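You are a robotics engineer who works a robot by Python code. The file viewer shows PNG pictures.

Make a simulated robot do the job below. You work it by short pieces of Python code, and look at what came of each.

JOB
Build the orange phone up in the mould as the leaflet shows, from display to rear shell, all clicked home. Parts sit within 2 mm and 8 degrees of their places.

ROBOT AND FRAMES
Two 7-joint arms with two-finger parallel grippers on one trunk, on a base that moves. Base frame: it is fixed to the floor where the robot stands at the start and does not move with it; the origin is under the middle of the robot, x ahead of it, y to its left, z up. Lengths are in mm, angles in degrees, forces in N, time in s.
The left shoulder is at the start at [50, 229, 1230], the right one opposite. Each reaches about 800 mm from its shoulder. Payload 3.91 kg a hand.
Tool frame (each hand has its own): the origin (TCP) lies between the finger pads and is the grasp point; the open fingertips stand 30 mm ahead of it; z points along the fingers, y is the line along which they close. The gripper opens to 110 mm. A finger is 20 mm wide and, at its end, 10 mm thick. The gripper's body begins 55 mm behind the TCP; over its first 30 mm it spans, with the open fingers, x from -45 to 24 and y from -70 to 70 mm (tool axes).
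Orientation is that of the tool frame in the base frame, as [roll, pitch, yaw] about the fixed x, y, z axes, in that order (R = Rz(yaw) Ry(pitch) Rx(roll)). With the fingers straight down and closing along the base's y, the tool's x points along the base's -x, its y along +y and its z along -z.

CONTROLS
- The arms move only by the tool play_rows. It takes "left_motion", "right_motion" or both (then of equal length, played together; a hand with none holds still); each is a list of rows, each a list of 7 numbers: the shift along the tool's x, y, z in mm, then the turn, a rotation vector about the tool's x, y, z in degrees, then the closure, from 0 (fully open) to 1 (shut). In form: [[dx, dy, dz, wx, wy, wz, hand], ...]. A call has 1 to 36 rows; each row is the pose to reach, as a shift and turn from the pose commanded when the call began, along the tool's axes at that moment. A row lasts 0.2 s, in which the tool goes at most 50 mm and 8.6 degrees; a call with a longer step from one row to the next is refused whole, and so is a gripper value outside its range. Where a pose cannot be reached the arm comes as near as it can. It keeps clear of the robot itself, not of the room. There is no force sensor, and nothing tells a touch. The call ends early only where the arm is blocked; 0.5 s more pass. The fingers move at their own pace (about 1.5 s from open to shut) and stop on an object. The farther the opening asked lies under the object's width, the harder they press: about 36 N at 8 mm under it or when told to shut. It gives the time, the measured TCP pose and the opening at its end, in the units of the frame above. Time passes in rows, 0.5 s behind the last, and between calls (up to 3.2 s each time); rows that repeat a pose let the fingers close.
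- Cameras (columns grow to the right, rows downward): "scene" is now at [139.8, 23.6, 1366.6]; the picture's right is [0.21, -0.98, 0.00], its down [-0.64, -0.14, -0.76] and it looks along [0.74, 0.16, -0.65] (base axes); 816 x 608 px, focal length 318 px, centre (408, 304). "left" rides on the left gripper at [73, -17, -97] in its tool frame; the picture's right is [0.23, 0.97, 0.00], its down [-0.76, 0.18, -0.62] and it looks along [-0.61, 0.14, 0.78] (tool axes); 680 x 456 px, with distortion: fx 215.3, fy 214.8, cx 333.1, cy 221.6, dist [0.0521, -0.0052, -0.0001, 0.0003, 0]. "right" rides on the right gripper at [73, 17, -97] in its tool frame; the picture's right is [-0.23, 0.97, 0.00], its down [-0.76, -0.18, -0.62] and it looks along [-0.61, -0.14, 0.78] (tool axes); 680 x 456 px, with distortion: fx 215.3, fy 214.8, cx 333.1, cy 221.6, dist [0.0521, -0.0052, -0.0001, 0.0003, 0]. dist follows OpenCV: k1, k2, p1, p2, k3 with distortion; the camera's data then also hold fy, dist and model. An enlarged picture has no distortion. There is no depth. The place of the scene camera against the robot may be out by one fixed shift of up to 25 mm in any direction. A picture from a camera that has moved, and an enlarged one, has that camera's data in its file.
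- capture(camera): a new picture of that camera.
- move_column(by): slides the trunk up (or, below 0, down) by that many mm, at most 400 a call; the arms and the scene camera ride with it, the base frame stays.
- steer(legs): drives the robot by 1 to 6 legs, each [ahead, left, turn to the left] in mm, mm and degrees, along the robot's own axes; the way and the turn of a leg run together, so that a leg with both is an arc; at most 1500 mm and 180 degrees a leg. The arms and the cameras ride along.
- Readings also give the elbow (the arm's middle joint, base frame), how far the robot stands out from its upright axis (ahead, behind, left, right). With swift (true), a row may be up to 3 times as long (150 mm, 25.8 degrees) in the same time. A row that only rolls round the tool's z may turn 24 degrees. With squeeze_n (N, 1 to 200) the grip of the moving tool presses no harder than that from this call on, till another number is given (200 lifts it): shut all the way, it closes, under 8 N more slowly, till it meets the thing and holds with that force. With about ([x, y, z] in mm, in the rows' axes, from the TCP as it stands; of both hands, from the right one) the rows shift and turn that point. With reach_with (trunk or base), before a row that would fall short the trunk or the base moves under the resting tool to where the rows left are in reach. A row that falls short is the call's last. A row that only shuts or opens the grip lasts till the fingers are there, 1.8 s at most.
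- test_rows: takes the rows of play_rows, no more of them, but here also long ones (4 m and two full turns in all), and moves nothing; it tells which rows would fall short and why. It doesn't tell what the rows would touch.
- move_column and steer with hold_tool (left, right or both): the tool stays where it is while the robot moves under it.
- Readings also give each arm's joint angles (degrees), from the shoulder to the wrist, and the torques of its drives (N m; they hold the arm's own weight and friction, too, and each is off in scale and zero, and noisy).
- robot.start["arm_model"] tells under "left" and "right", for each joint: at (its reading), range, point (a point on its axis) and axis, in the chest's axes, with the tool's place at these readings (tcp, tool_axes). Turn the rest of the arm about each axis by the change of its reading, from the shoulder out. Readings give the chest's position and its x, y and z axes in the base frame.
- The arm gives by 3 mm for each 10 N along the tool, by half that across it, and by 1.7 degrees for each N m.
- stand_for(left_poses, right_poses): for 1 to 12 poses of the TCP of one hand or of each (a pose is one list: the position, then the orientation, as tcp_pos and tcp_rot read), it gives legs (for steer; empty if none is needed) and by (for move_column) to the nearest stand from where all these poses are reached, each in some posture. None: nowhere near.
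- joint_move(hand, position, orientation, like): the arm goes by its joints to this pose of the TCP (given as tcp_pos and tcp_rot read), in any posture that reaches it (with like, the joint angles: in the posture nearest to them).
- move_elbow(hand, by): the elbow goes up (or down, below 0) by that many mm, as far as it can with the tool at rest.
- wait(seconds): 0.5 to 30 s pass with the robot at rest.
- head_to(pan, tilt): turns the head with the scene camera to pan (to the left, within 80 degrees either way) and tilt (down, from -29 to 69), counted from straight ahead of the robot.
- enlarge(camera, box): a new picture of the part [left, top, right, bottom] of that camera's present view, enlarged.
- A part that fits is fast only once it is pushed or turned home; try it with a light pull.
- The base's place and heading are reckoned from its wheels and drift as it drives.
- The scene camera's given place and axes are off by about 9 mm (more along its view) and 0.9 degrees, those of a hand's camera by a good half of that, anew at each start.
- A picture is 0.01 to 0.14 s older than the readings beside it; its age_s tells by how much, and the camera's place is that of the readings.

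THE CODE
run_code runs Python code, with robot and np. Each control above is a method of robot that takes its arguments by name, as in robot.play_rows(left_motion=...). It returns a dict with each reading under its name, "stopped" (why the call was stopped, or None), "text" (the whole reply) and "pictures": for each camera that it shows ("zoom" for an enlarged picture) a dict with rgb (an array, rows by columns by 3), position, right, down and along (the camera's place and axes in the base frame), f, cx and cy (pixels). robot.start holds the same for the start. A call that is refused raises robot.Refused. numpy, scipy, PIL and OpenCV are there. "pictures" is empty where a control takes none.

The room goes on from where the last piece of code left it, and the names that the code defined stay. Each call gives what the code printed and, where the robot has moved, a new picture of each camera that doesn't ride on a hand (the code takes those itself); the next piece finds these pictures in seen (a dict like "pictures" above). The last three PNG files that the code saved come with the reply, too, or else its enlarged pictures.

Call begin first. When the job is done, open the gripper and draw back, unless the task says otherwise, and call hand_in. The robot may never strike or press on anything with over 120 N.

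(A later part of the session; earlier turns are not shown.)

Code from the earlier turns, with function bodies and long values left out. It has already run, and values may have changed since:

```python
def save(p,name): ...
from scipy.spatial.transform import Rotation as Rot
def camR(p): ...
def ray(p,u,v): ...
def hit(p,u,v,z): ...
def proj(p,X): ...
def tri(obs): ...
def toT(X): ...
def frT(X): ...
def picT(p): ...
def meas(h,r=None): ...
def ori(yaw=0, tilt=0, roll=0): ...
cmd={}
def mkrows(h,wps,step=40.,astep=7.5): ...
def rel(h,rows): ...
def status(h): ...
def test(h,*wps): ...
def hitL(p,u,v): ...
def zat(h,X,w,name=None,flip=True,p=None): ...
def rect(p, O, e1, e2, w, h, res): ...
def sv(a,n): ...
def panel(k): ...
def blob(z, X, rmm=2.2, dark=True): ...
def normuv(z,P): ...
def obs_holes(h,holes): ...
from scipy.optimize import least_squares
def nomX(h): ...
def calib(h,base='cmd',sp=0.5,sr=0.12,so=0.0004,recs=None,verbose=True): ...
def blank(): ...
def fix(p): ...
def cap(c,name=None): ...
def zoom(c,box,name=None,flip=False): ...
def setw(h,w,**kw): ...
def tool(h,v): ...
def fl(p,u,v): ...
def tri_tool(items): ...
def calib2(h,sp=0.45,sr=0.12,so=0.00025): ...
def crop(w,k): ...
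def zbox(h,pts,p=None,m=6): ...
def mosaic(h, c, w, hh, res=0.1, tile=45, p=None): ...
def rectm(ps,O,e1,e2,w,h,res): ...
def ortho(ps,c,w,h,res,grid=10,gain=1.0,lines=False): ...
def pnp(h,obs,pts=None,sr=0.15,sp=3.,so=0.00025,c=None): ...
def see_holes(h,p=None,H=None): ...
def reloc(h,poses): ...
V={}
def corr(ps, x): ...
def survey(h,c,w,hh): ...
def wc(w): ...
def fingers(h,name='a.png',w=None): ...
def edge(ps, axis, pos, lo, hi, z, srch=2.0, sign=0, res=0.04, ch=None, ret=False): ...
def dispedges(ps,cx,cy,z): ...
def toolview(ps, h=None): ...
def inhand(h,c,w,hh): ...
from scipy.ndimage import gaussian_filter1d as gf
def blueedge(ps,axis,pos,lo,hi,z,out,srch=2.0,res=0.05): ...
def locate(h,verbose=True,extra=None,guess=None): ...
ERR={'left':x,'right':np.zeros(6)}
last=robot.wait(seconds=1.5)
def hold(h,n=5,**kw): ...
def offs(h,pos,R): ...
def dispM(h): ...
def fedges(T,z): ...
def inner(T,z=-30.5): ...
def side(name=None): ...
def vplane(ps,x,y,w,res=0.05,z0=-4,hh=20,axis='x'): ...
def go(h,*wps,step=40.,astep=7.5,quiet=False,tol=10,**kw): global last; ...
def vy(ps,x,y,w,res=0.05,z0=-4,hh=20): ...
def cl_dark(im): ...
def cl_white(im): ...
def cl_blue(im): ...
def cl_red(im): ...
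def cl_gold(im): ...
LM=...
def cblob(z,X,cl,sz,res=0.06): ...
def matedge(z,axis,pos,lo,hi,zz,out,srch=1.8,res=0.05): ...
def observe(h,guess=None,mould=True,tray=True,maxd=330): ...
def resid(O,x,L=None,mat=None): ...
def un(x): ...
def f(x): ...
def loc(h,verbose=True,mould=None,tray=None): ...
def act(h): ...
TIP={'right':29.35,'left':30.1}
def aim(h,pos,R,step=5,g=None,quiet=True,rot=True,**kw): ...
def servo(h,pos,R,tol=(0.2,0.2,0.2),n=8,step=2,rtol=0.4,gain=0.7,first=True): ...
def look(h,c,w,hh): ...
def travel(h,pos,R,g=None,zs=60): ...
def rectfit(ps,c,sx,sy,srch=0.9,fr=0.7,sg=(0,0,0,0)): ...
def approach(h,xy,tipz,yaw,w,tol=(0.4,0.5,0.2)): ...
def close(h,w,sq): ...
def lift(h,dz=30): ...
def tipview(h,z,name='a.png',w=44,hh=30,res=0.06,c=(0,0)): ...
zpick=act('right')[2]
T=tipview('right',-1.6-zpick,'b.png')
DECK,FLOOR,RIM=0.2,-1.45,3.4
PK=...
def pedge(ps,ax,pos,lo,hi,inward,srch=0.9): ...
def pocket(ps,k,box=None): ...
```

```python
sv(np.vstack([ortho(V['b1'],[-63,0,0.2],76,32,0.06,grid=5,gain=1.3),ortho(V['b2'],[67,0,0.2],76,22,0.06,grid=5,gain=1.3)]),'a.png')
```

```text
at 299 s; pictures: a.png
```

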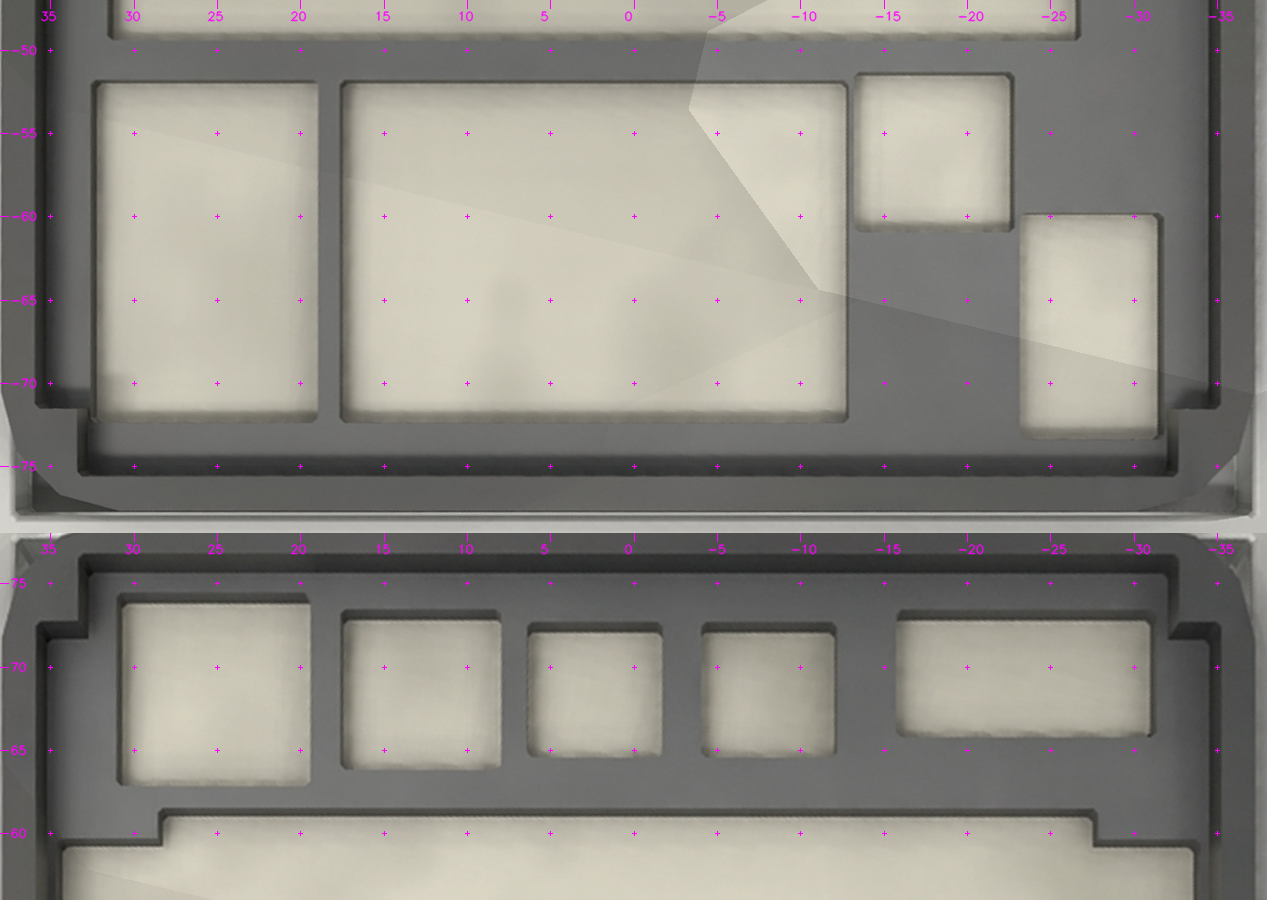

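```python
PC={'spk':(-62.07,25.75),'sub':(-62.07,2.38),'vib':(-56.1,-18.0),'jack':(-66.55,-27.46),'ant':(-33.8,-30.66),'bat':(-7.9,2.38),'mb':(48.25,0.37),'camY':(68.65,25.21),'camB':(68.65,12.77),'camR':(68.65,2.33),'camW':(68.65,-8.1),'ear':(69.6,-23.52)}
def over(h,xy,tipz,yaw,tol=(0.17,0.17,0.25),n=10):
    z=tipz+TIP[h]; R=ori(yaw)
    travel(h,np.array([xy[0],xy[1],z+12])-ERR[h][:3],R,zs=z+22); hold(h,3); loc(h,verbose=False)
    aim(h,[xy[0],xy[1],z+3.5],R,step=3); hold(h,2); loc(h,verbose=False)
    return servo(h,[xy[0],xy[1],z],R,tol=tol,step=1.0,n=n)
def show(h,c,w=50,hh=34,name='a.png',res=0.06):
    ps=look(h,c,w,hh); im=ortho(ps,c,w,hh,res,grid=5,gain=1.3)
    if name: sv(im,name)
    return ps
over('right',(-62.07+0.22,2.38-0.05),0.6,0); loc('right')
ps=show('right',[-62,2.4,act('right')[2]-27.75],60,36)
```

```text
servo 10 tries; off [-0.4  -0.06 -0.01 -0.04] err [-0.93  0.55  0.04] [array([ 0.25, -0.01, -0.13, -0.  ]), array([-0.74, -0.04, -0.01, -0.02]), array([-0.73, -0.04, -0.01, -0.03]), array([ 0.27, -0.03,  0.02, -0.04]), array([ 0.27, -0.05,  0.02, -0.03]), array([ 0.27, -0.05,  0.02, -0.02]), array([ 0.27, -0.04,  0.02, -0.02]), array([-0.39, -0.03, -0.16,  0.02]), array([-0.45, -0.02, -0.03, -0.  ]), array([-0.4 , -0.06, -0.01, -0.04])]
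right H [0, 1] 5 LM 0 0 out 0 tcp [-62.27   2.28  29.94] err [-0.95  0.56  0.04  0.04  0.01 -0.05] sd [0.09 0.12 0.09]
at 316 s; pictures: scene, a.png
```

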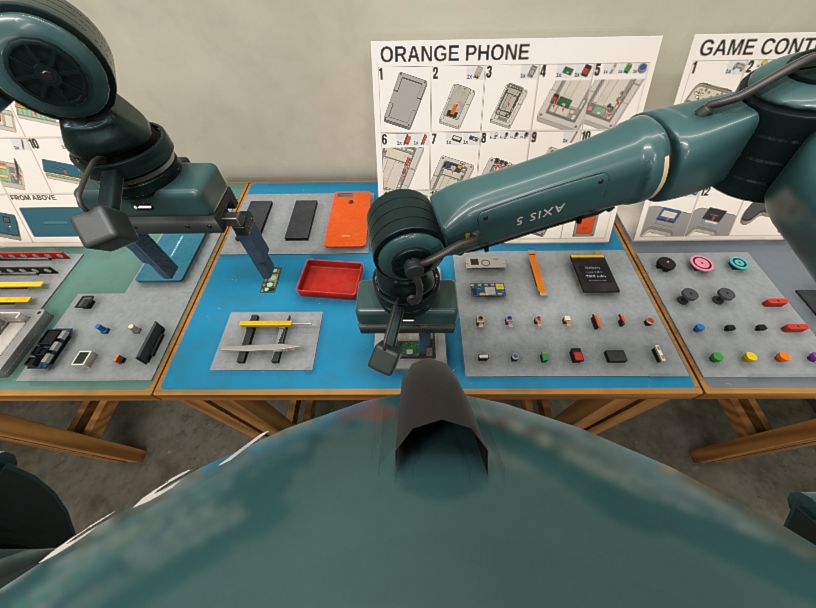

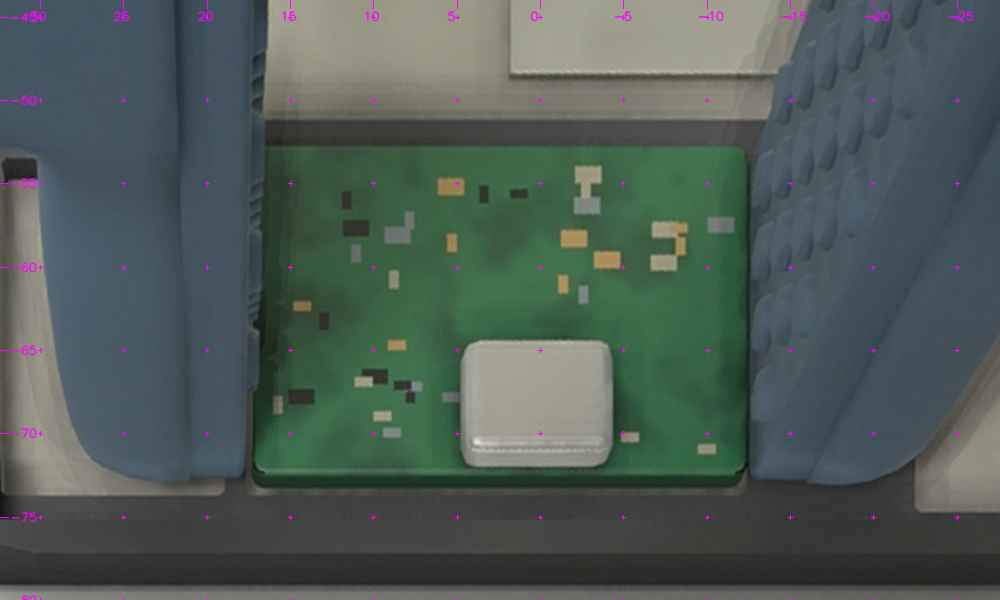

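```python
def servo(h,pos,R,tol=(0.2,0.2,0.2),n=6,step=2,rtol=0.5,v=(1.4,1.2,1.4),first=True):
    pos=np.array(pos,float); tol=np.array(tol); v=np.array(v,float); log=[]
    e=ERR[h]; c=pos-e[:3]; Rc=Rot.from_rotvec(-np.radians([0,0,e[5]*0.7])).as_matrix()@R
    for i in range(n):
        go(h,(c+v,Rc,None,step if i==0 else 5),(None,),(None,),(c,None,None,5),(None,),(None,),(None,),quiet=True)
        loc(h,verbose=False); d,dr=offs(h,pos,R); log.append(np.round(np.r_[d,dr[2]],2))
        if np.all(abs(d)<tol) and abs(dr[2])<rtol: break
        c=c-d*(0.9 if i<2 else 0.6)
        if abs(dr[2])>rtol: Rc=Rot.from_euler('z',-dr[2]*0.6,degrees=True).as_matrix()@Rc
    print('servo',*log,'err',ERR[h][:3])
    return d
servo('right',[-62.07+0.22,2.38-0.05,0.6+29.35],ori(0),tol=(0.15,0.15,0.25)); blank()
```

```text
servo [ 1.03  0.06 -0.   -0.02] [-0.14  0.04 -0.03 -0.02] err [-0.16  0.65  0.01]
at 320 s; pictures: scene, n.png
```

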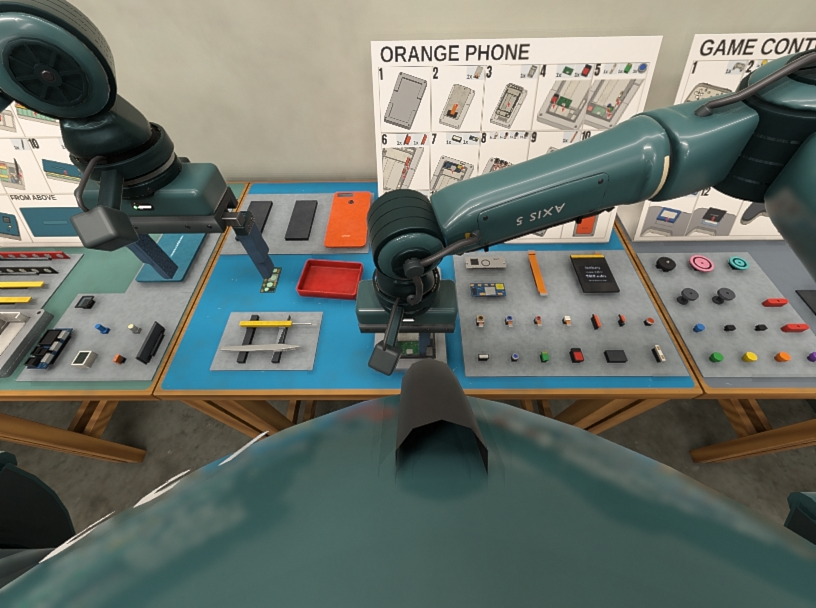

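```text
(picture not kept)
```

```python
def release(h,w,up=14):
    go(h,(None,None,wc(w)),quiet=True); hold(h,2); print('opened',last[h+'_grip_width'])
    p=cmd[h][0]; go(h,(p+[0,0,4],None,None,1.5),(p+[0,0,up],None,None,5),quiet=True)
def inspect(c,w=50,hh=34,name='a.png',back=45,res=0.06,zt=55,dy=-17,g=None):
    travel('right',[c[0]+back,c[1]+dy,zt],ori(0),g,zs=zt); hold('right',3); loc('right')
    return show('right',c,w,hh,name,res)
release('right',33.5)
ps=inspect([-62,2.4,0.15],g=1.0,back=55); rectfit(ps,[-62.07,2.38,0.15],19.45,29.45,srch=0.7)
```

```text
opened 33.7
right H [1, 3] 12 LM 0 0 out 0 tcp [ -7.5  -14.46  55.2 ] err [-0.5   0.14  0.2   0.1  -0.13  0.14] sd [0.07 0.21 0.1 ]
{'N': -72.07, 'F': -52.5, 'R': -12.89, 'L': 16.55, 'cx': -62.29, 'cy': 1.83, 'sx': 19.57, 'sy': 29.44} yaw [-0.61 -0.04 -0.19  0.32]
at 325 s; pictures: scene, a.png
```

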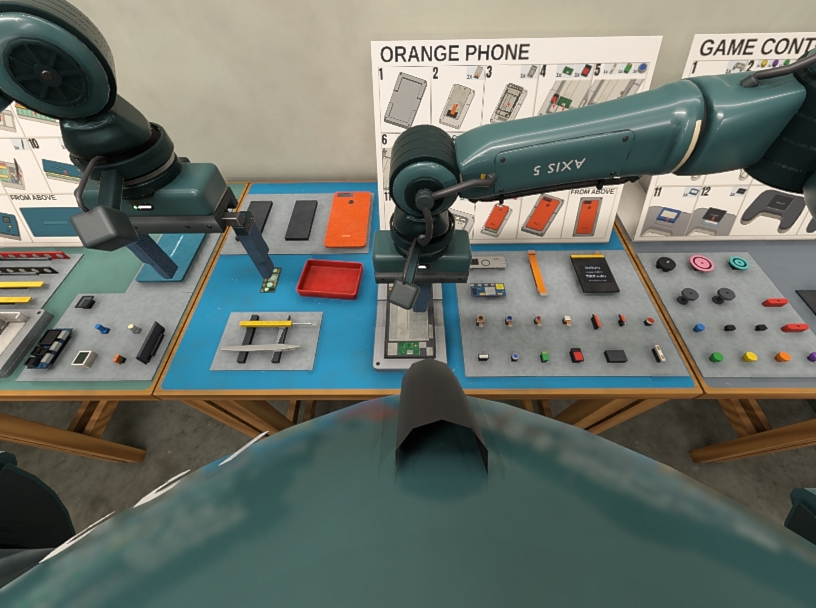

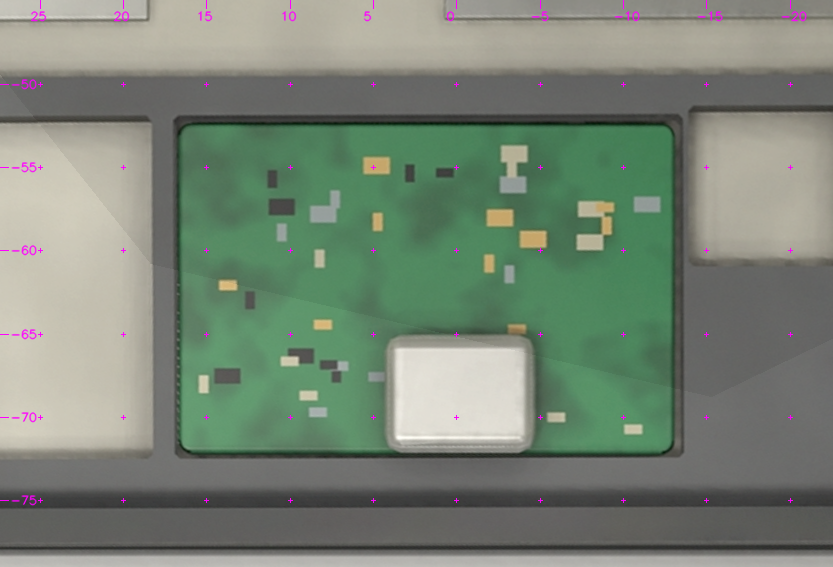

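```python
FR=np.zeros(3)  # dx, dy, dyaw of the frame against my pocket list
def framepose(ps,verbose=True):
    global FR
    ys=[];
    for xa,xb in ((-47,-32),(-25,-10),(-5,10),(15,30)):
        uv=proj(ps[0],[[xa,0,0]])
        a,b=pedge(ps,'y',-26.8,xa,xb,1,1.3),pedge(ps,'y',31.55,xa,xb,-1,1.3); ys.append(((xa+xb)/2,a+26.8,b-31.55))
    xs=[pedge(ps,'x',33.59,ya,ya+8,-1,1.3)-33.59 for ya in (-24,-10,5,21)]
    print(np.array(ys),np.array(xs))
travel('right',[-15,-15,70],ori(0),0.); hold('right'); loc('right')
ps=look('right',[0,0,0],110,190); framepose(ps)
sv(ortho(ps,[-50,0,0.2],110,90,0.1,gain=1.3),'a.png')
```

```text
right H [0, 1, 2, 3] 15 LM 0 0 out 0 tcp [-15.32 -14.81  70.11] err [-0.32  0.19  0.11  0.17 -0.2  -0.07] sd [0.08 0.13 0.07]
[[-39.5   -0.68  -0.71]
 [-17.5   -0.61  -0.63]
 [  2.5   -0.55  -0.56]
 [ 22.5   -0.51  -0.51]] [-0.04 -0.08 -0.13 -0.18]
at 327 s; pictures: scene, a.png
```

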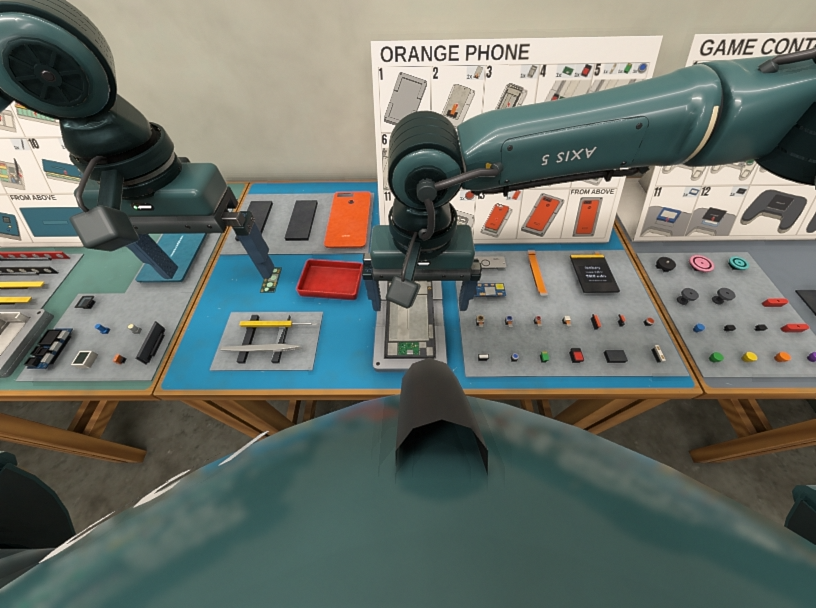

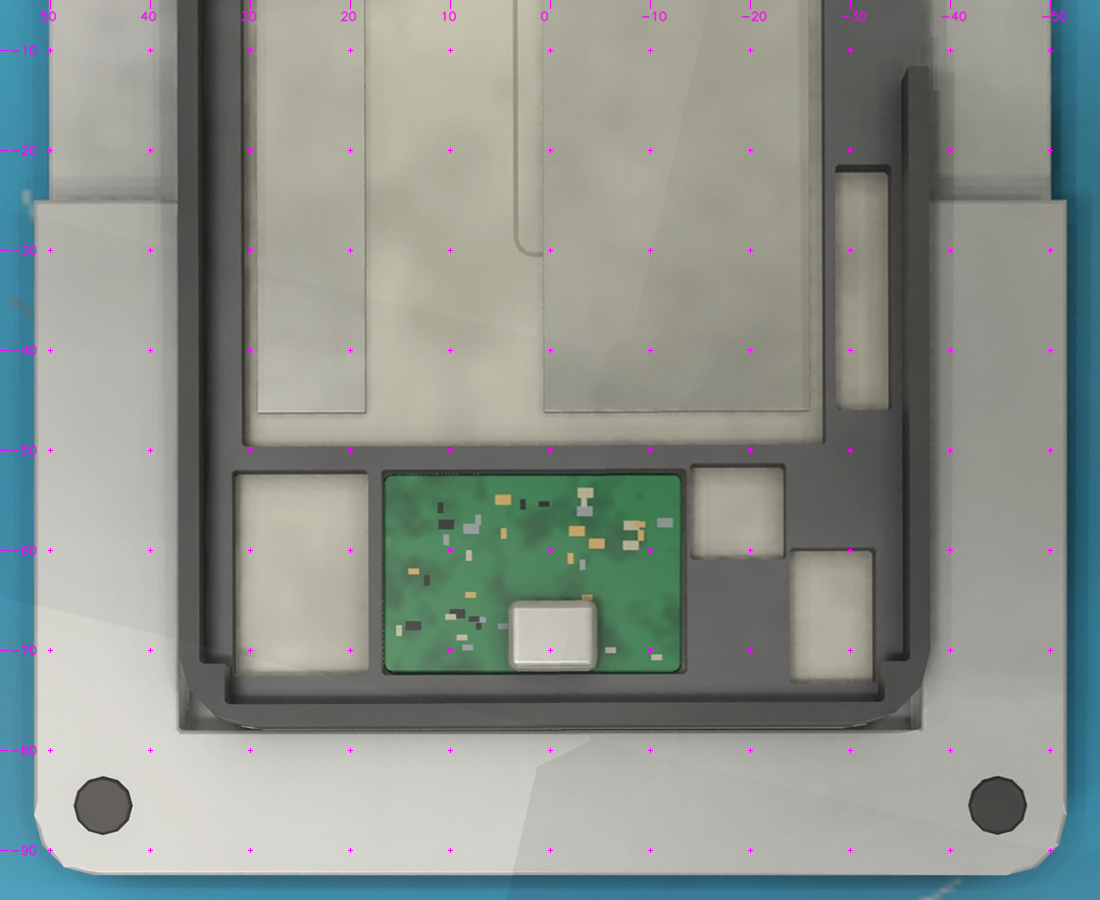

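```python
def actR(h): return Rot.from_rotvec(np.radians(ERR[h][3:])).as_matrix()@cmd[h][1]
def press(h,P,yaw=0,tilt=0,roll=0,depth=4.5,cp=None,steps=None,w=0,v=(1.2,1.2,1.2),tolxy=0.35):
    R=ori(yaw,tilt,roll); P=np.array(P,float)
    cp=np.array([9.7*np.sign(tilt),0,TIP[h]]) if cp is None else np.array(cp,float)
    T=P-R@cp
    travel(h,T+[0,0,12]-ERR[h][:3],R,wc(w),zs=T[2]+20); hold(h,5); loc(h,verbose=False)
    servo(h,T+[0,0,2.5],R,tol=(tolxy,tolxy,0.6),step=3,v=v,n=4)
    c0=cmd[h][0].copy(); e0=ERR[h].copy(); out=[]
    for dz in (steps if steps is not None else [1.0,depth]):
        go(h,(c0-[0,0,2.5+dz],None,None,0.8),(None,),quiet=True); loc(h,verbose=False)
        q=act(h)+actR(h)@cp; out.append(q); print('  over',dz,'contact',q,'tq',last[h+'_joint torques'][:3])
    go(h,(c0,None,None,1.5),(c0+[0,0,12],None,None,5),quiet=True); ERR[h]=e0
    return out
press('right',[-62.3,1.8,0.15],0,10,steps=[0.5,1.2,2,3,4,5,6])
ps=inspect([-62,2.4,0.15],back=55); rectfit(ps,[-62.07,1.7,0.15],19.45,29.45,srch=0.7); print(pocket(ps,'spk',(-72.3,-51.8,18.2,31.8)))
```

```text
servo [ 0.07  0.31  0.08 -0.17] err [ 0.04  0.45 -0.16]
  over 0.5 contact [-62.62   2.03   0.44] tq [11.33, -0.16, 6.49]
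  over 1.2 contact [-62.56   2.     0.46] tq [10.48, -0.14, 5.84]
  over 2 contact [-62.57   2.03   0.36] tq [9.98, -0.56, 5.14]
  over 3 contact [-62.59   2.12   0.23] tq [9.31, -0.64, 4.52]
  over 4 contact [-62.57   2.21   0.15] tq [8.92, -0.5, 3.43]
  over 5 contact [-62.53   2.31   0.1 ] tq [8.01, -0.95, 3.05]
  over 6 contact [-62.5    2.44   0.03] tq [7.52, -1.0, 2.67]
right H [1, 3] 12 LM 0 0 out 0 tcp [ -8.44 -14.52  55.02] err [-1.44  0.08  0.02  0.01 -0.11 -0.11] sd [0.07 0.21 0.1 ]
{'N': -72.36, 'F': -52.36, 'R': -12.96, 'L': 17.01, 'cx': -62.36, 'cy': 2.03, 'sx': 20.0, 'sy': 29.97} yaw [ 0.03 -0.24  0.08  0.01]
[-71.81 -51.83  18.9   32.47]
at 345 s; pictures: scene, a.png
```

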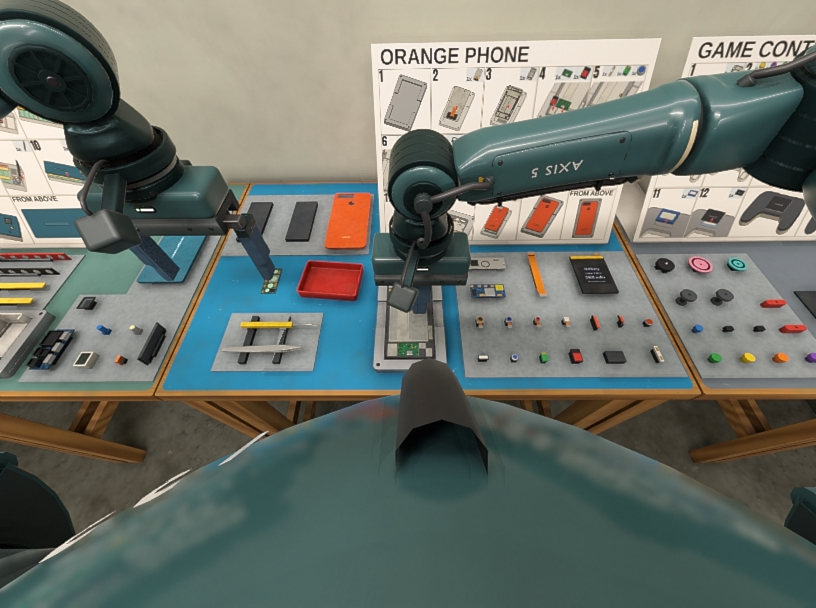

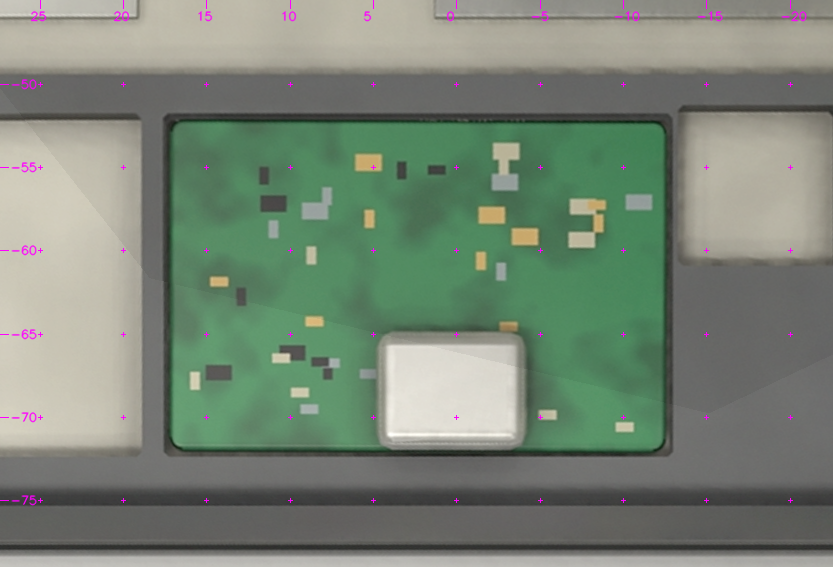

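```python
def darkedge(ps,axis,pos,lo,hi,z,out,srch=1.6,res=0.05):
    if axis=='x': im=rectm(ps,[pos,(lo+hi)/2,z],[1,0,0],[0,1,0],2*srch,abs(hi-lo),res)
    else: im=rectm(ps,[(lo+hi)/2,pos,z],[0,1,0],[1,0,0],2*srch,abs(hi-lo),res)
    im=im.astype(float); r_=[]
    for part in np.array_split(im,3):
        pr=np.median(part,0); o,i_=(pr[-6:].mean(0),pr[:6].mean(0)) if out>0 else (pr[:6].mean(0),pr[-6:].mean(0))
        if not(o.mean()>i_.mean()+30 and abs(o[2]-o[0])<16 and abs(i_[2]-i_[0])<12 and i_.mean()>10): return None
        s=out*gf(np.log(pr.mean(1)+10),1.5,order=1,mode='nearest'); i=int(np.argmax(s[2:-2]))+2; a,b,c=s[i-1:i+2]; i=i+0.5*(a-c)/(a-2*b+c-1e-9)
        r_.append(pos+(i-im.shape[1]/2)*res)
    return np.mean(r_) if np.ptp(r_)<0.3 else None
RE=[['y',36.9,a,a+14,1] for a in (-66,-46,32,52)]+[['y',-36.3,a,a+14,-1] for a in (-66,-46,35,52)]+[['x',77.3,a,a+10,1] for a in (-28,-14,0,17)]
def rimlook():
    x=ERR['right']; p=corr([cap('right')],x)[0]; out=[]
    for ax,pos,lo,hi,o in RE:
        X=[pos,(lo+hi)/2,RIM] if ax=='x' else [(lo+hi)/2,pos,RIM]
        z=corr([zat('right',X,114,p=p)],x); out.append(darkedge(z,ax,pos,lo,hi,RIM,o))
    return out
FPOSE=[5,-15,62]
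travel('right',FPOSE,ori(0),0.); hold('right'); loc('right')
ps=look('right',[0,0,0],70,110); framepose(ps); rl=rimlook(); print(rl); blank()
```

```text
right H [1, 2, 3] 13 LM 0 0 out 0 tcp [  3.96 -15.09  62.09] err [-1.04 -0.09  0.09 -0.01 -0.08 -0.05] sd [0.11 0.11 0.06]
[[-39.5   -0.03  -0.03]
 [-17.5   -0.02  -0.03]
 [  2.5   -0.02  -0.02]
 [ 22.5   -0.01  -0.02]] [-0.01 -0.01 -0.01 -0.01]
[np.float64(37.194293881472525), np.float64(37.193885500609554), np.float64(37.18700372716717), np.float64(37.178816030918064), np.float64(-36.50838001380658), np.float64(-36.50654342945463), np.float64(-36.42029042591125), np.float64(-36.40892176405058), np.float64(77.62988441798258), np.float64(77.63413459569004), np.float64(77.65127771281784), np.float64(77.6351721860698)]
at 348 s; pictures: scene, n.png
```

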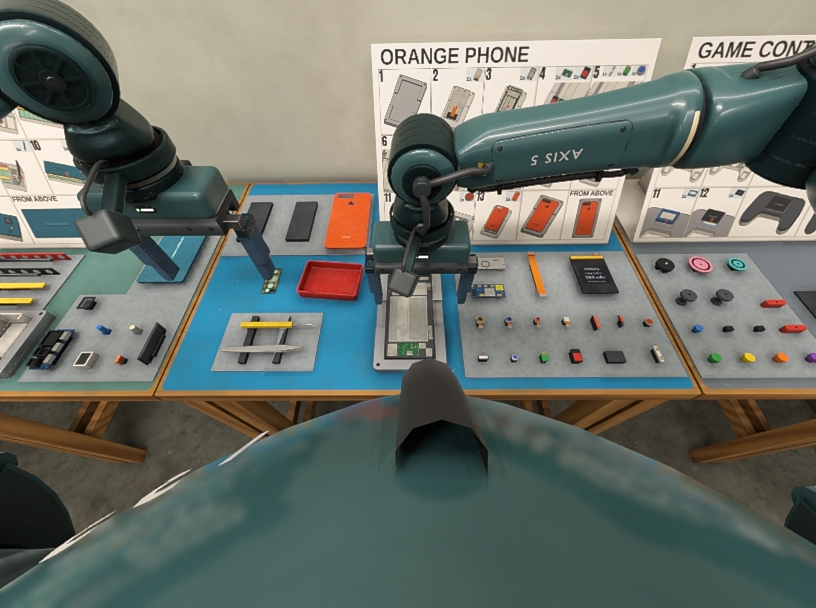

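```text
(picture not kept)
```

```python
for e,v_ in zip(RE,rl): e[1]=float(v_)+0.02*(e[0]=='y')
def frame():
    global FR
    travel('right',FPOSE,ori(0),zs=62); hold('right',4); loc('right',verbose=False); rl=rimlook(); A=[];b=[]
    for (ax,pos,lo,hi,o),v_ in zip(RE,rl):
        if v_ is None: continue
        A.append([1,0,-np.radians(1)*(lo+hi)/2] if ax=='x' else [0,1,np.radians(1)*(lo+hi)/2]); b.append(v_-pos)
    A=np.array(A);b=np.array(b); s=least_squares(lambda x:np.r_[(A@x-b)/0.05,(x-FR)/1.0],FR,loss='soft_l1'); FR=s.x
    print('frame',FR,'nx',int(A[:,0].sum()),'ny',int(A[:,1].sum()),'res',np.abs(A@FR-b).max().round(2))
def inM(xy): a=np.radians(FR[2]); return np.array([xy[0]+FR[0]-a*xy[1],xy[1]+FR[1]+a*xy[0]])
ETRAY=np.array([-1.2,1.4,-0.5,0.1,0.05,0]); EMOULD=np.array([-0.5,0.3,0,0.05,0,0])
def lmhand(T,k,z,c):
    X,cl,sz=LMall[k]
    for t in T[1:]:
        b=cblob(t,np.array([c[0],c[1],z]),cl,sz)
        if b: return b[0]
LMall=dict(LM)
ERR['right']=ETRAY.copy()
approach('right',(-72.6,-236.77),0.99-1.3,0,18); LM.pop('spk')
close('right',12.6,10); zt=0.99-act('right')[2]; print('top in hand',zt,'g',zt+29.35)
lift('right',15)
T=tipview('right',zt,'a.png',w=30,hh=30); print(lmhand(T,'spk',zt,(-3,0)), 'expected',LMall['spk'][0][:2]-[-72.6,-236.77],last['right_grip_width'])
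```

```text
servo [-0.07  0.17  0.31  0.09] [ 0.69 -0.3  -0.1   0.1 ] [-0.45  0.13  0.3   0.1 ] [0.2  0.19 0.29 0.13] [ 0.06 -0.34 -0.38  0.1 ] [ 0.2  -0.25 -0.28  0.11] err [-1.07  1.51 -0.72]
right H [] 0 LM 9 9 out 0 tcp [ -72.39 -237.     28.79] err [-1.06  1.53 -0.68  0.07 -0.   -0.14] sd [0.05 0.07 0.05]
width 12.5
top in hand -27.80138405378602 g 1.5486159462139817
None expected [-2.96  0.07] 12.5
at 368 s; pictures: scene, a.png
```

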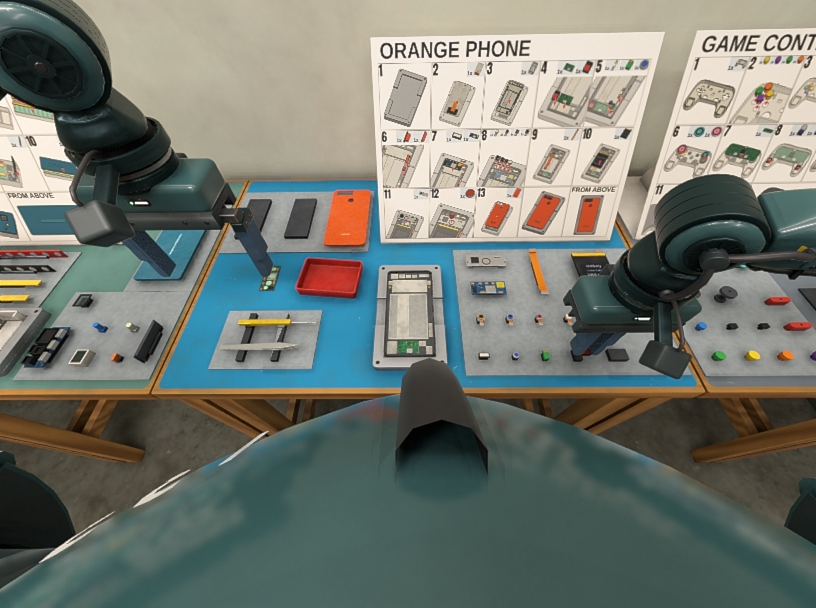

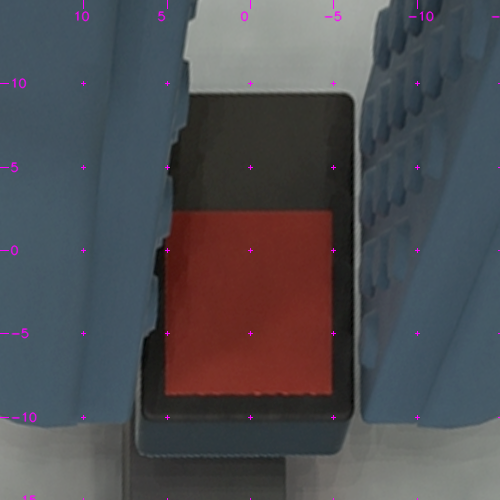

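```python
def over(h,xy,tipz,yaw,tol=(0.17,0.17,0.35),n=8,v=(1.4,1.2,1.4)):
    z=tipz+TIP[h]; R=ori(yaw)
    travel(h,np.array([xy[0],xy[1],z+10])-ERR[h][:3],R,zs=z+22); hold(h,3); loc(h,verbose=False)
    return servo(h,[xy[0],xy[1],z],R,tol=tol,step=2,n=n,v=v)
ERR['right']=EMOULD.copy(); frame()
tg=inM(PC['spk'])-[-0.21,0.08]; print(tg)
over('right',tg,4.3,0,v=(1.4,-1.2,1.4)); loc('right')
ps=show('right',[-62,25,act('right')[2]-32.0],36,36)
```

```text
frame [ 0.05 -0.01  0.  ] nx 1 ny 6 res 0.03
[-61.81  25.65]
servo [0.57 0.56 0.01 0.07] [0.13 0.01 0.   0.07] err [-0.11  0.67 -0.26]
right H [0, 1] 6 LM 0 0 out 0 tcp [-61.68  25.66  33.66] err [-0.11  0.67 -0.26 -0.02  0.    0.12] sd [0.12 0.1  0.19]
at 378 s; pictures: scene, a.png
```

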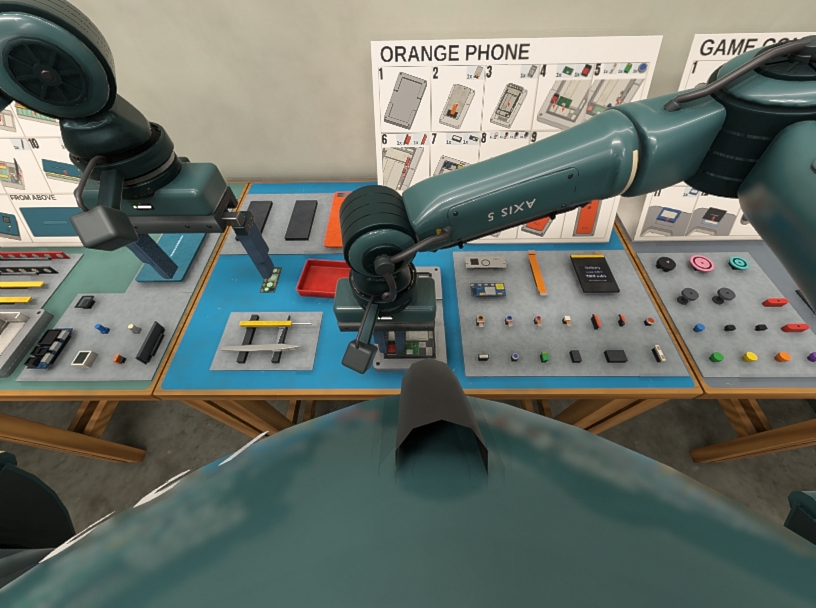

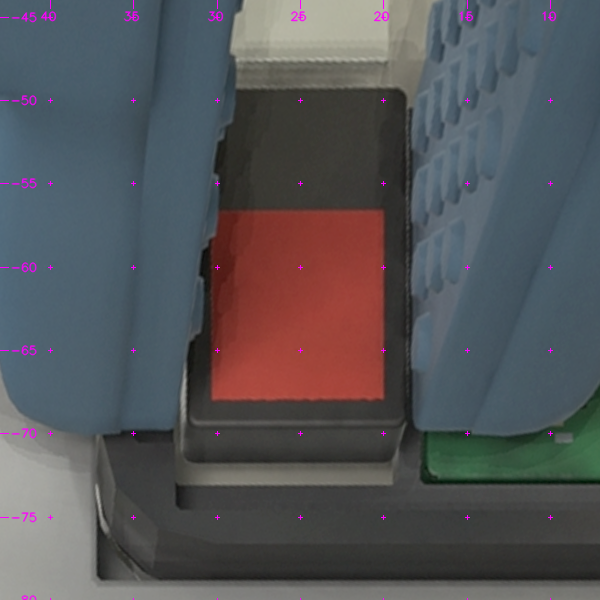

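```python
def settle(h,dz,tg,lim=0.33):
    go(h,(cmd[h][0]-[0,0,dz],None,None,0.5),(None,),(None,),quiet=True); loc(h,verbose=False); d=act(h)[:2]-tg
    print('settled off',d,'tip z',act(h)[2]-TIP[h],'err',ERR[h][:3]); return np.all(abs(d)<lim)
if settle('right',1.1,tg):
    release('right',16.6)
    ps=inspect([-62,20,2.65],40,32,g=1.0,back=55,dy=-12)
else: blank()
```

```text
settled off [ 0.15 -0.03] tip z 3.5743442898926148 err [-0.08  0.64  0.11]
opened 16.6
right H [0, 1, 3] 16 LM 0 0 out 0 tcp [-7.98  8.23 54.89] err [-0.98  0.23 -0.11  0.11  0.13 -0.23] sd [0.07 0.14 0.06]
at 384 s; pictures: scene, a.png
```

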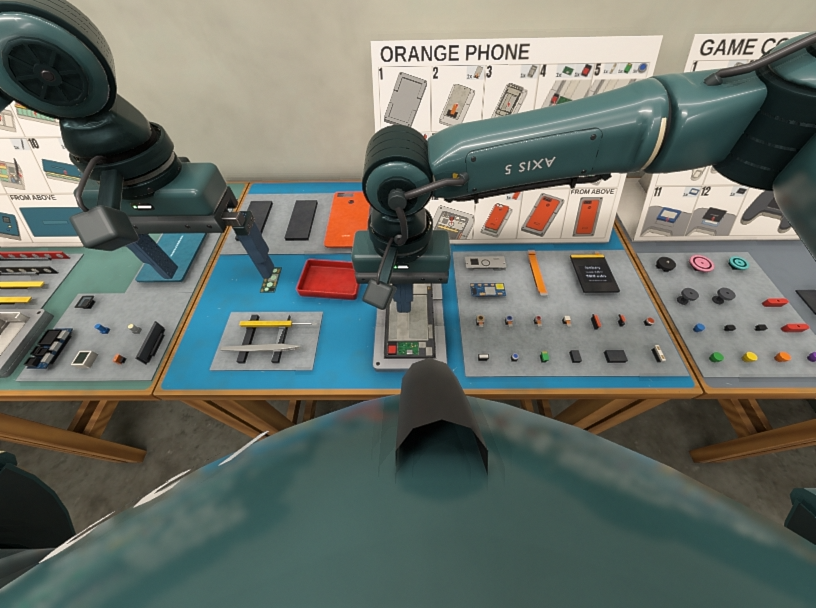

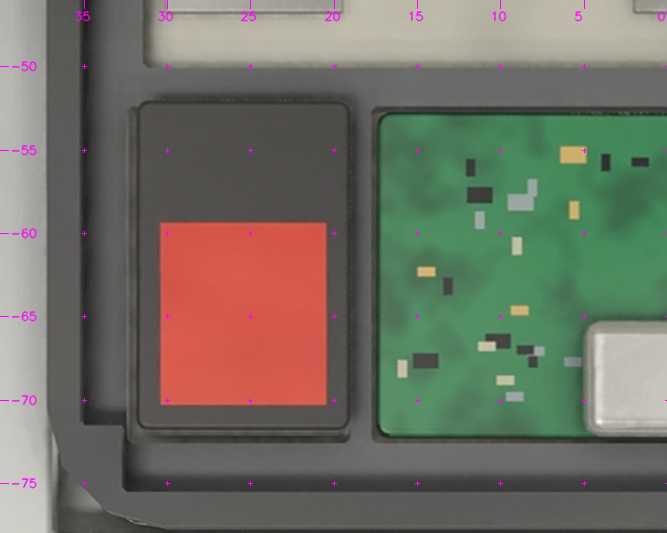

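```python
def lmat(ps,k,c):
    b=lmhand(ps,k,c[2],c); return b
print('before',lmat(ps,'spk',[-65,25.7,2.65]))
press('right',[-60.3,23.3,2.65],0,0,steps=[0.6,1.5,3,4.5,6])
ps=inspect([-62,20,2.65],40,32,back=55,dy=-12); print('after',lmat(ps,'spk',[-65,25.7,2.65])); frame()
```

```text
before [-64.8   25.43   2.65]
servo [-0.33 -0.39  0.05 -0.25] [-0.06  0.02  0.14  0.22] err [-0.1   0.18 -0.46]
  over 0.6 contact [-60.3   23.26   2.84] tq [11.68, -0.52, 6.51]
  over 1.5 contact [-60.39  23.4    2.9 ] tq [10.82, -0.39, 5.69]
  over 3 contact [-60.37  23.45   2.72] tq [9.72, -0.79, 4.79]
  over 4.5 contact [-60.34  23.53   2.65] tq [9.01, -0.9, 3.86]
  over 6 contact [-60.31  23.53   2.31] tq [7.82, -1.2, 2.69]
right H [0, 1, 3] 16 LM 0 0 out 0 tcp [-8.09  7.8  54.13] err [-1.09 -0.2  -0.87  0.18 -0.23 -0.24] sd [0.07 0.14 0.06]
after [-64.85  25.74   2.65]
frame [ 0.19  0.01 -0.02] nx 2 ny 6 res 0.02
at 399 s; pictures: scene, a.png
```

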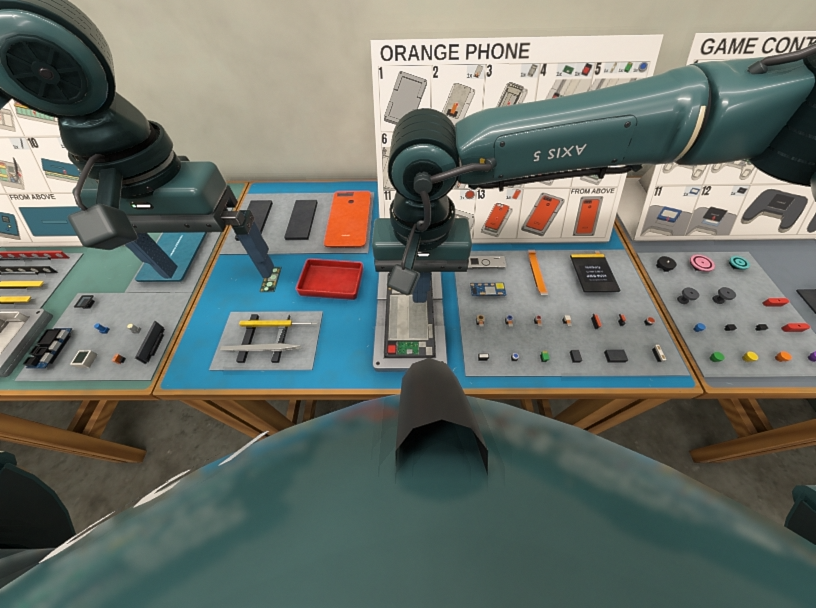

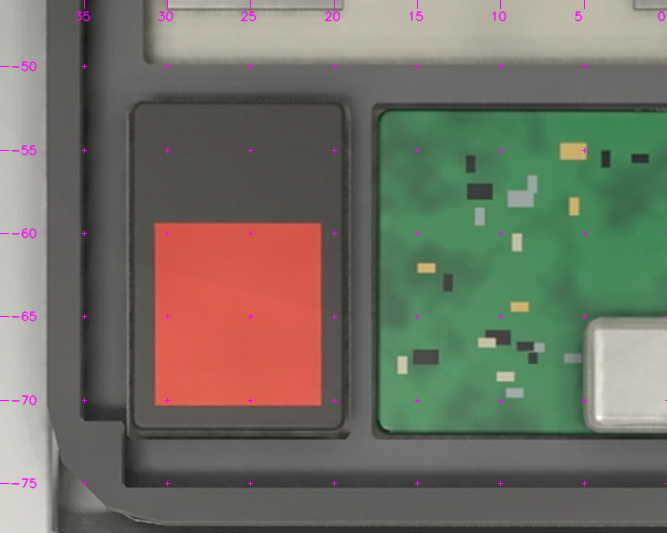

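```python
ERR['right']=ETRAY.copy()
approach('right',(-70.6,-353.05+7.0),0.0-1.3,-90,30,tol=(0.5,0.35,0.3))
LM.pop('ant1');LM.pop('ant2'); P0=act('right').copy()
go('right',(None,None,wc(14)),quiet=True,squeeze_n=10); hold('right',5); print(last['right_grip_width'])
zt=0.0-P0[2]; print('top in hand',zt,'g',zt+29.35,'expected tool-view x,y',-(-353.05-P0[1]),-70.6-P0[0])
lift('right',15)
T=tipview('right',zt,'a.png',w=36,hh=24,c=(2,0))
for c in ((7,7),(7,-7)):
    for t in T[1:]:
        b=cblob(t,np.array([*c,zt]),cl_gold,(3.2,5.9))
        if b: print(b); break
```

```text
servo [-0.12 -0.58  0.14  0.04] [-0.21  0.43  0.11  0.05] [0.2  0.36 0.09 0.04] [-0.2  -0.59  0.12  0.03] [-0.07  0.05 -0.23  0.02] err [-1.47  2.51 -0.48]
23.4
top in hand -27.819874514412103 g 1.5301254855878987 expected tool-view x,y 7.048484441630933 0.06567593209527445
(array([  7.11,   7.06, -27.82]), (3.2399999999999998, 5.9399999999999995))
(array([  7.12,  -6.9 , -27.82]), (3.12, 5.88))
at 416 s; pictures: scene, a.png
```

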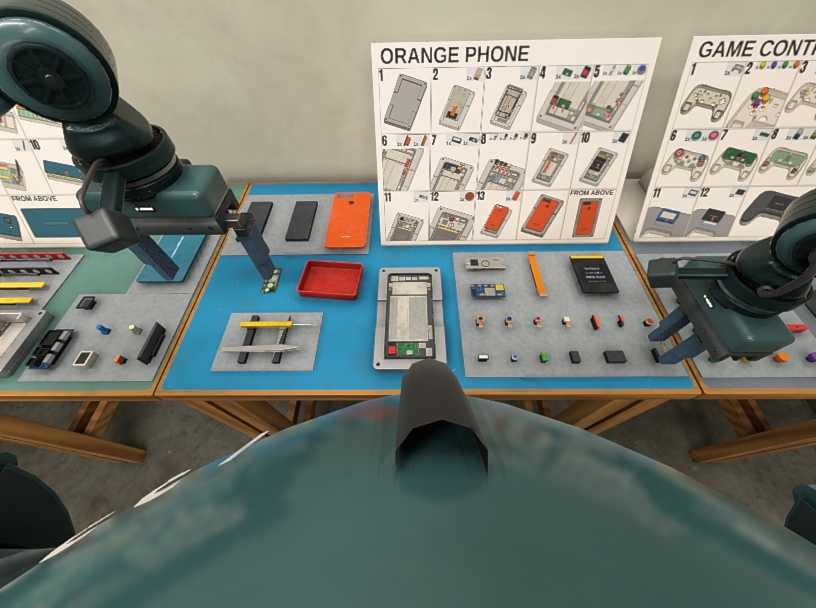

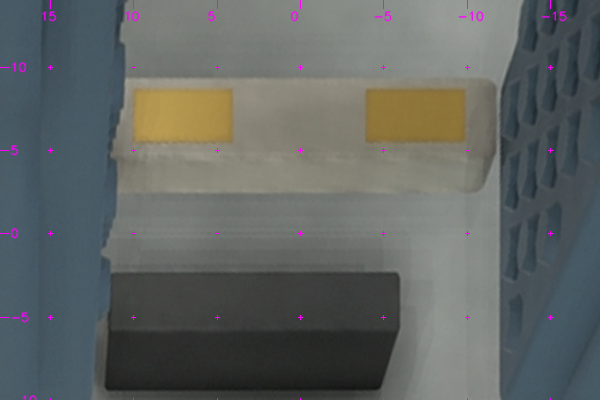

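```python
ERR['right']=EMOULD.copy()
travel('right',[-30,-150,62],ori(-45),zs=62); frame()
tg=inM(PC['ant'])-[0.08,-7.11]; print(tg)
over('right',tg,2.7,-90); loc('right')
ok=settle('right',1.2,tg); ok=settle('right',1.4,tg)
ps=show('right',[-34,-26,act('right')[2]-27.82],30,44)
```

```text
frame [ 0.2  -0.02 -0.02] nx 1 ny 7 res 0.03
[-33.69 -23.55]
servo [-0.28  0.03 -0.39 -0.07] [ 0.46 -0.03  0.31 -0.09] [-0.08 -0.39 -0.08 -0.07] [ 0.46 -0.05  0.32 -0.08] [ 0.17 -0.1  -0.02 -0.08] err [-0.27  0.6  -0.24]
right H [0, 1, 2] 9 LM 0 0 out 0 tcp [-33.52 -23.64  32.05] err [-0.26  0.61 -0.23  0.02 -0.   -0.15] sd [0.12 0.09 0.07]
settled off [ 0.18 -0.1 ] tip z 1.6638188730488146 err [-0.26  0.59 -0.06]
settled off [ 0.25 -0.03] tip z 0.3497407650027782 err [-0.19  0.66  0.02]
at 436 s; pictures: scene, a.png
```

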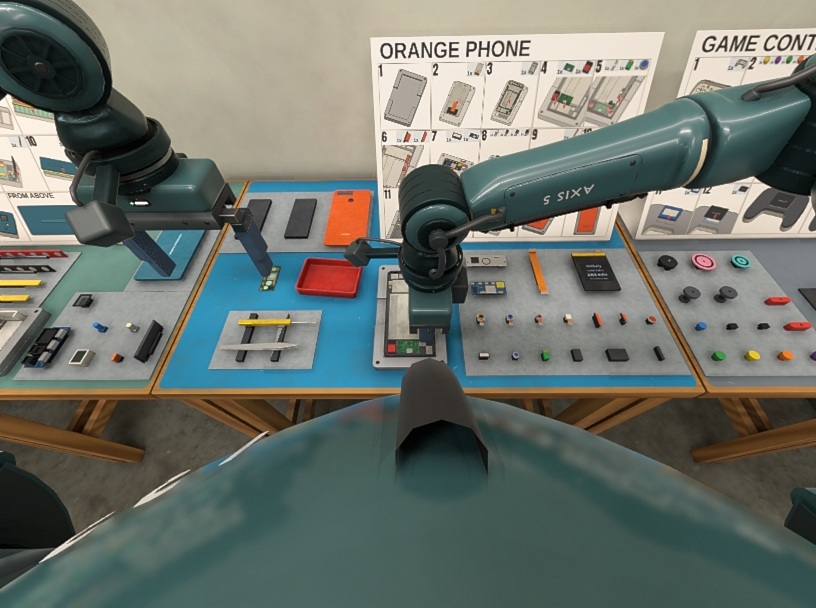

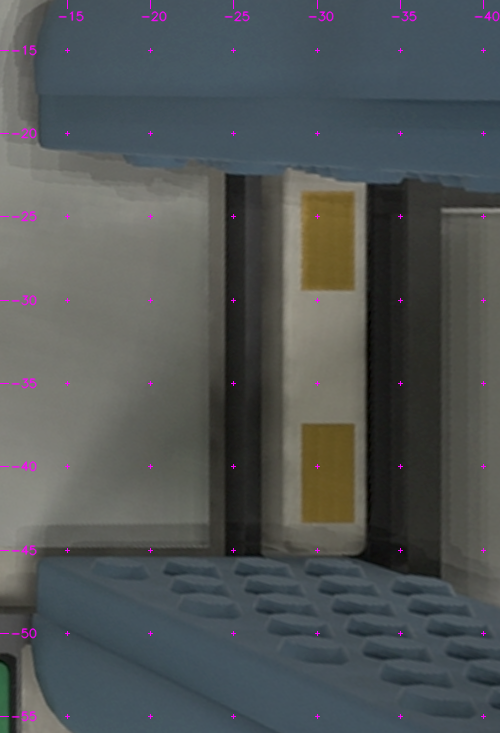

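```python
release('right',27.5)
def antpos(ps):
    o=[]
    for dx in (7,-7):
        for t in ps[1:]:
            b=cblob(t,np.r_[inM(PC['ant'])+[dx,0],1.75],cl_gold,(5.9,3.2))
            if b: o.append(b[0]); break
    return np.array(o)
ps=inspect([-34,-28,1.75],24,34,name=None,g=1.0,back=55); print('before',antpos(ps),inM(PC['ant']))
press('right',[-33.6,-23.4,1.75],-90,0,steps=[0.8,3,5.5],v=(1.2,1.2,1.2))
frame(); ps=show('right',[-34,-28,1.75],24,34); print('after',antpos(ps),inM(PC['ant']))
```

```text
opened 27.6
right H [3] 8 LM 0 0 out 0 tcp [ 20.08 -44.85  54.36] err [-0.92  0.15 -0.64  0.1   0.07 -0.34] sd [0.62 0.18 0.3 ]
before [[-26.34 -30.56   1.75]
 [-40.28 -30.54   1.75]] [-33.61 -30.66]
servo [ 0.21 -0.1  -0.11  0.02] err [-0.84  0.49 -0.64]
  over 0.8 contact [-33.22 -23.61   1.86] tq [11.14, -0.45, 6.19]
  over 3 contact [-33.21 -23.58   1.72] tq [9.79, -0.89, 4.68]
  over 5.5 contact [-33.1  -23.54   1.69] tq [8.65, -1.24, 3.13]
frame [ 0.4   0.03 -0.01] nx 2 ny 6 res 0.01
after [[-26.31 -30.69   1.75]
 [-40.25 -30.69   1.75]] [-33.4  -30.63]
at 458 s; pictures: scene, a.png
```

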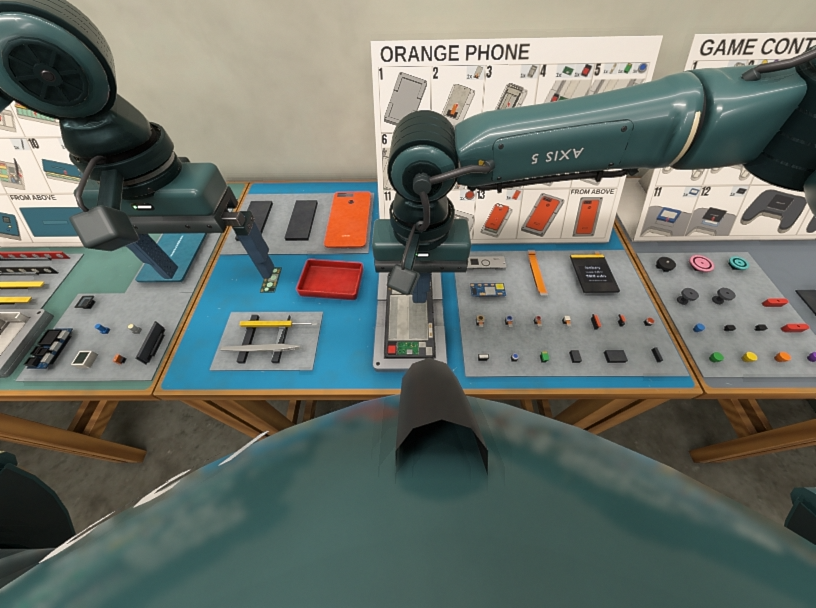

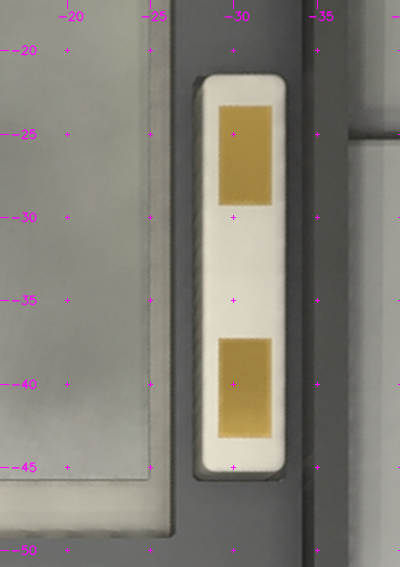

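```python
tg=inM(PC['ant'])-[0.0,-7.11]
setw('right',28)
over('right',tg,2.2,-90,tol=(0.35,0.35,0.4)); settle('right',1.7,tg)
go('right',(None,None,wc(14)),quiet=True,squeeze_n=6); hold('right',7); print(last['right_grip_width']); loc('right')
z0=act('right')[2]
i1=rectm(look('right',[-34,-28,1.75],30,60),[-34,-28,1.75],[-1,0,0],[0,1,0],60,24,0.06)
go('right',(cmd['right'][0]+[0,0,2.2],None,None,0.6),(None,),(None,),quiet=True); loc('right'); print(last['right_grip_width'],last['right_joint torques'])
i2=rectm(look('right',[-34,-28,1.75],30,60),[-34,-28,1.75],[-1,0,0],[0,1,0],60,24,0.06)
sv((255*(np.vstack([i1,i2])/255.)**0.65).astype(np.uint8),'a.png')
```

```text
servo [-0.1   0.56  0.17  0.05] [-0.02 -0.48  0.22  0.04] [ 0.31 -0.08 -0.13  0.05] err [-0.23  0.77 -0.43]
settled off [ 0.35 -0.04] tip z 0.6164264513726394 err [-0.19  0.81 -0.19]
23.6
right H [0, 1, 2] 9 LM 0 0 out 0 tcp [-33.41 -23.61  30.02] err [-0.55  0.75 -0.13 -0.04  0.13  0.08] sd [0.12 0.09 0.07]
right H [0, 1, 2] 8 LM 0 0 out 0 tcp [-33.3  -23.61  32.09] err [-0.44  0.75 -0.27 -0.02  0.07  0.07] sd [0.13 0.09 0.08]
15.8 [12.28, -0.17, 6.7, 0.89, 0.03, -0.16, -0.06]
at 474 s; pictures: scene, a.png
```

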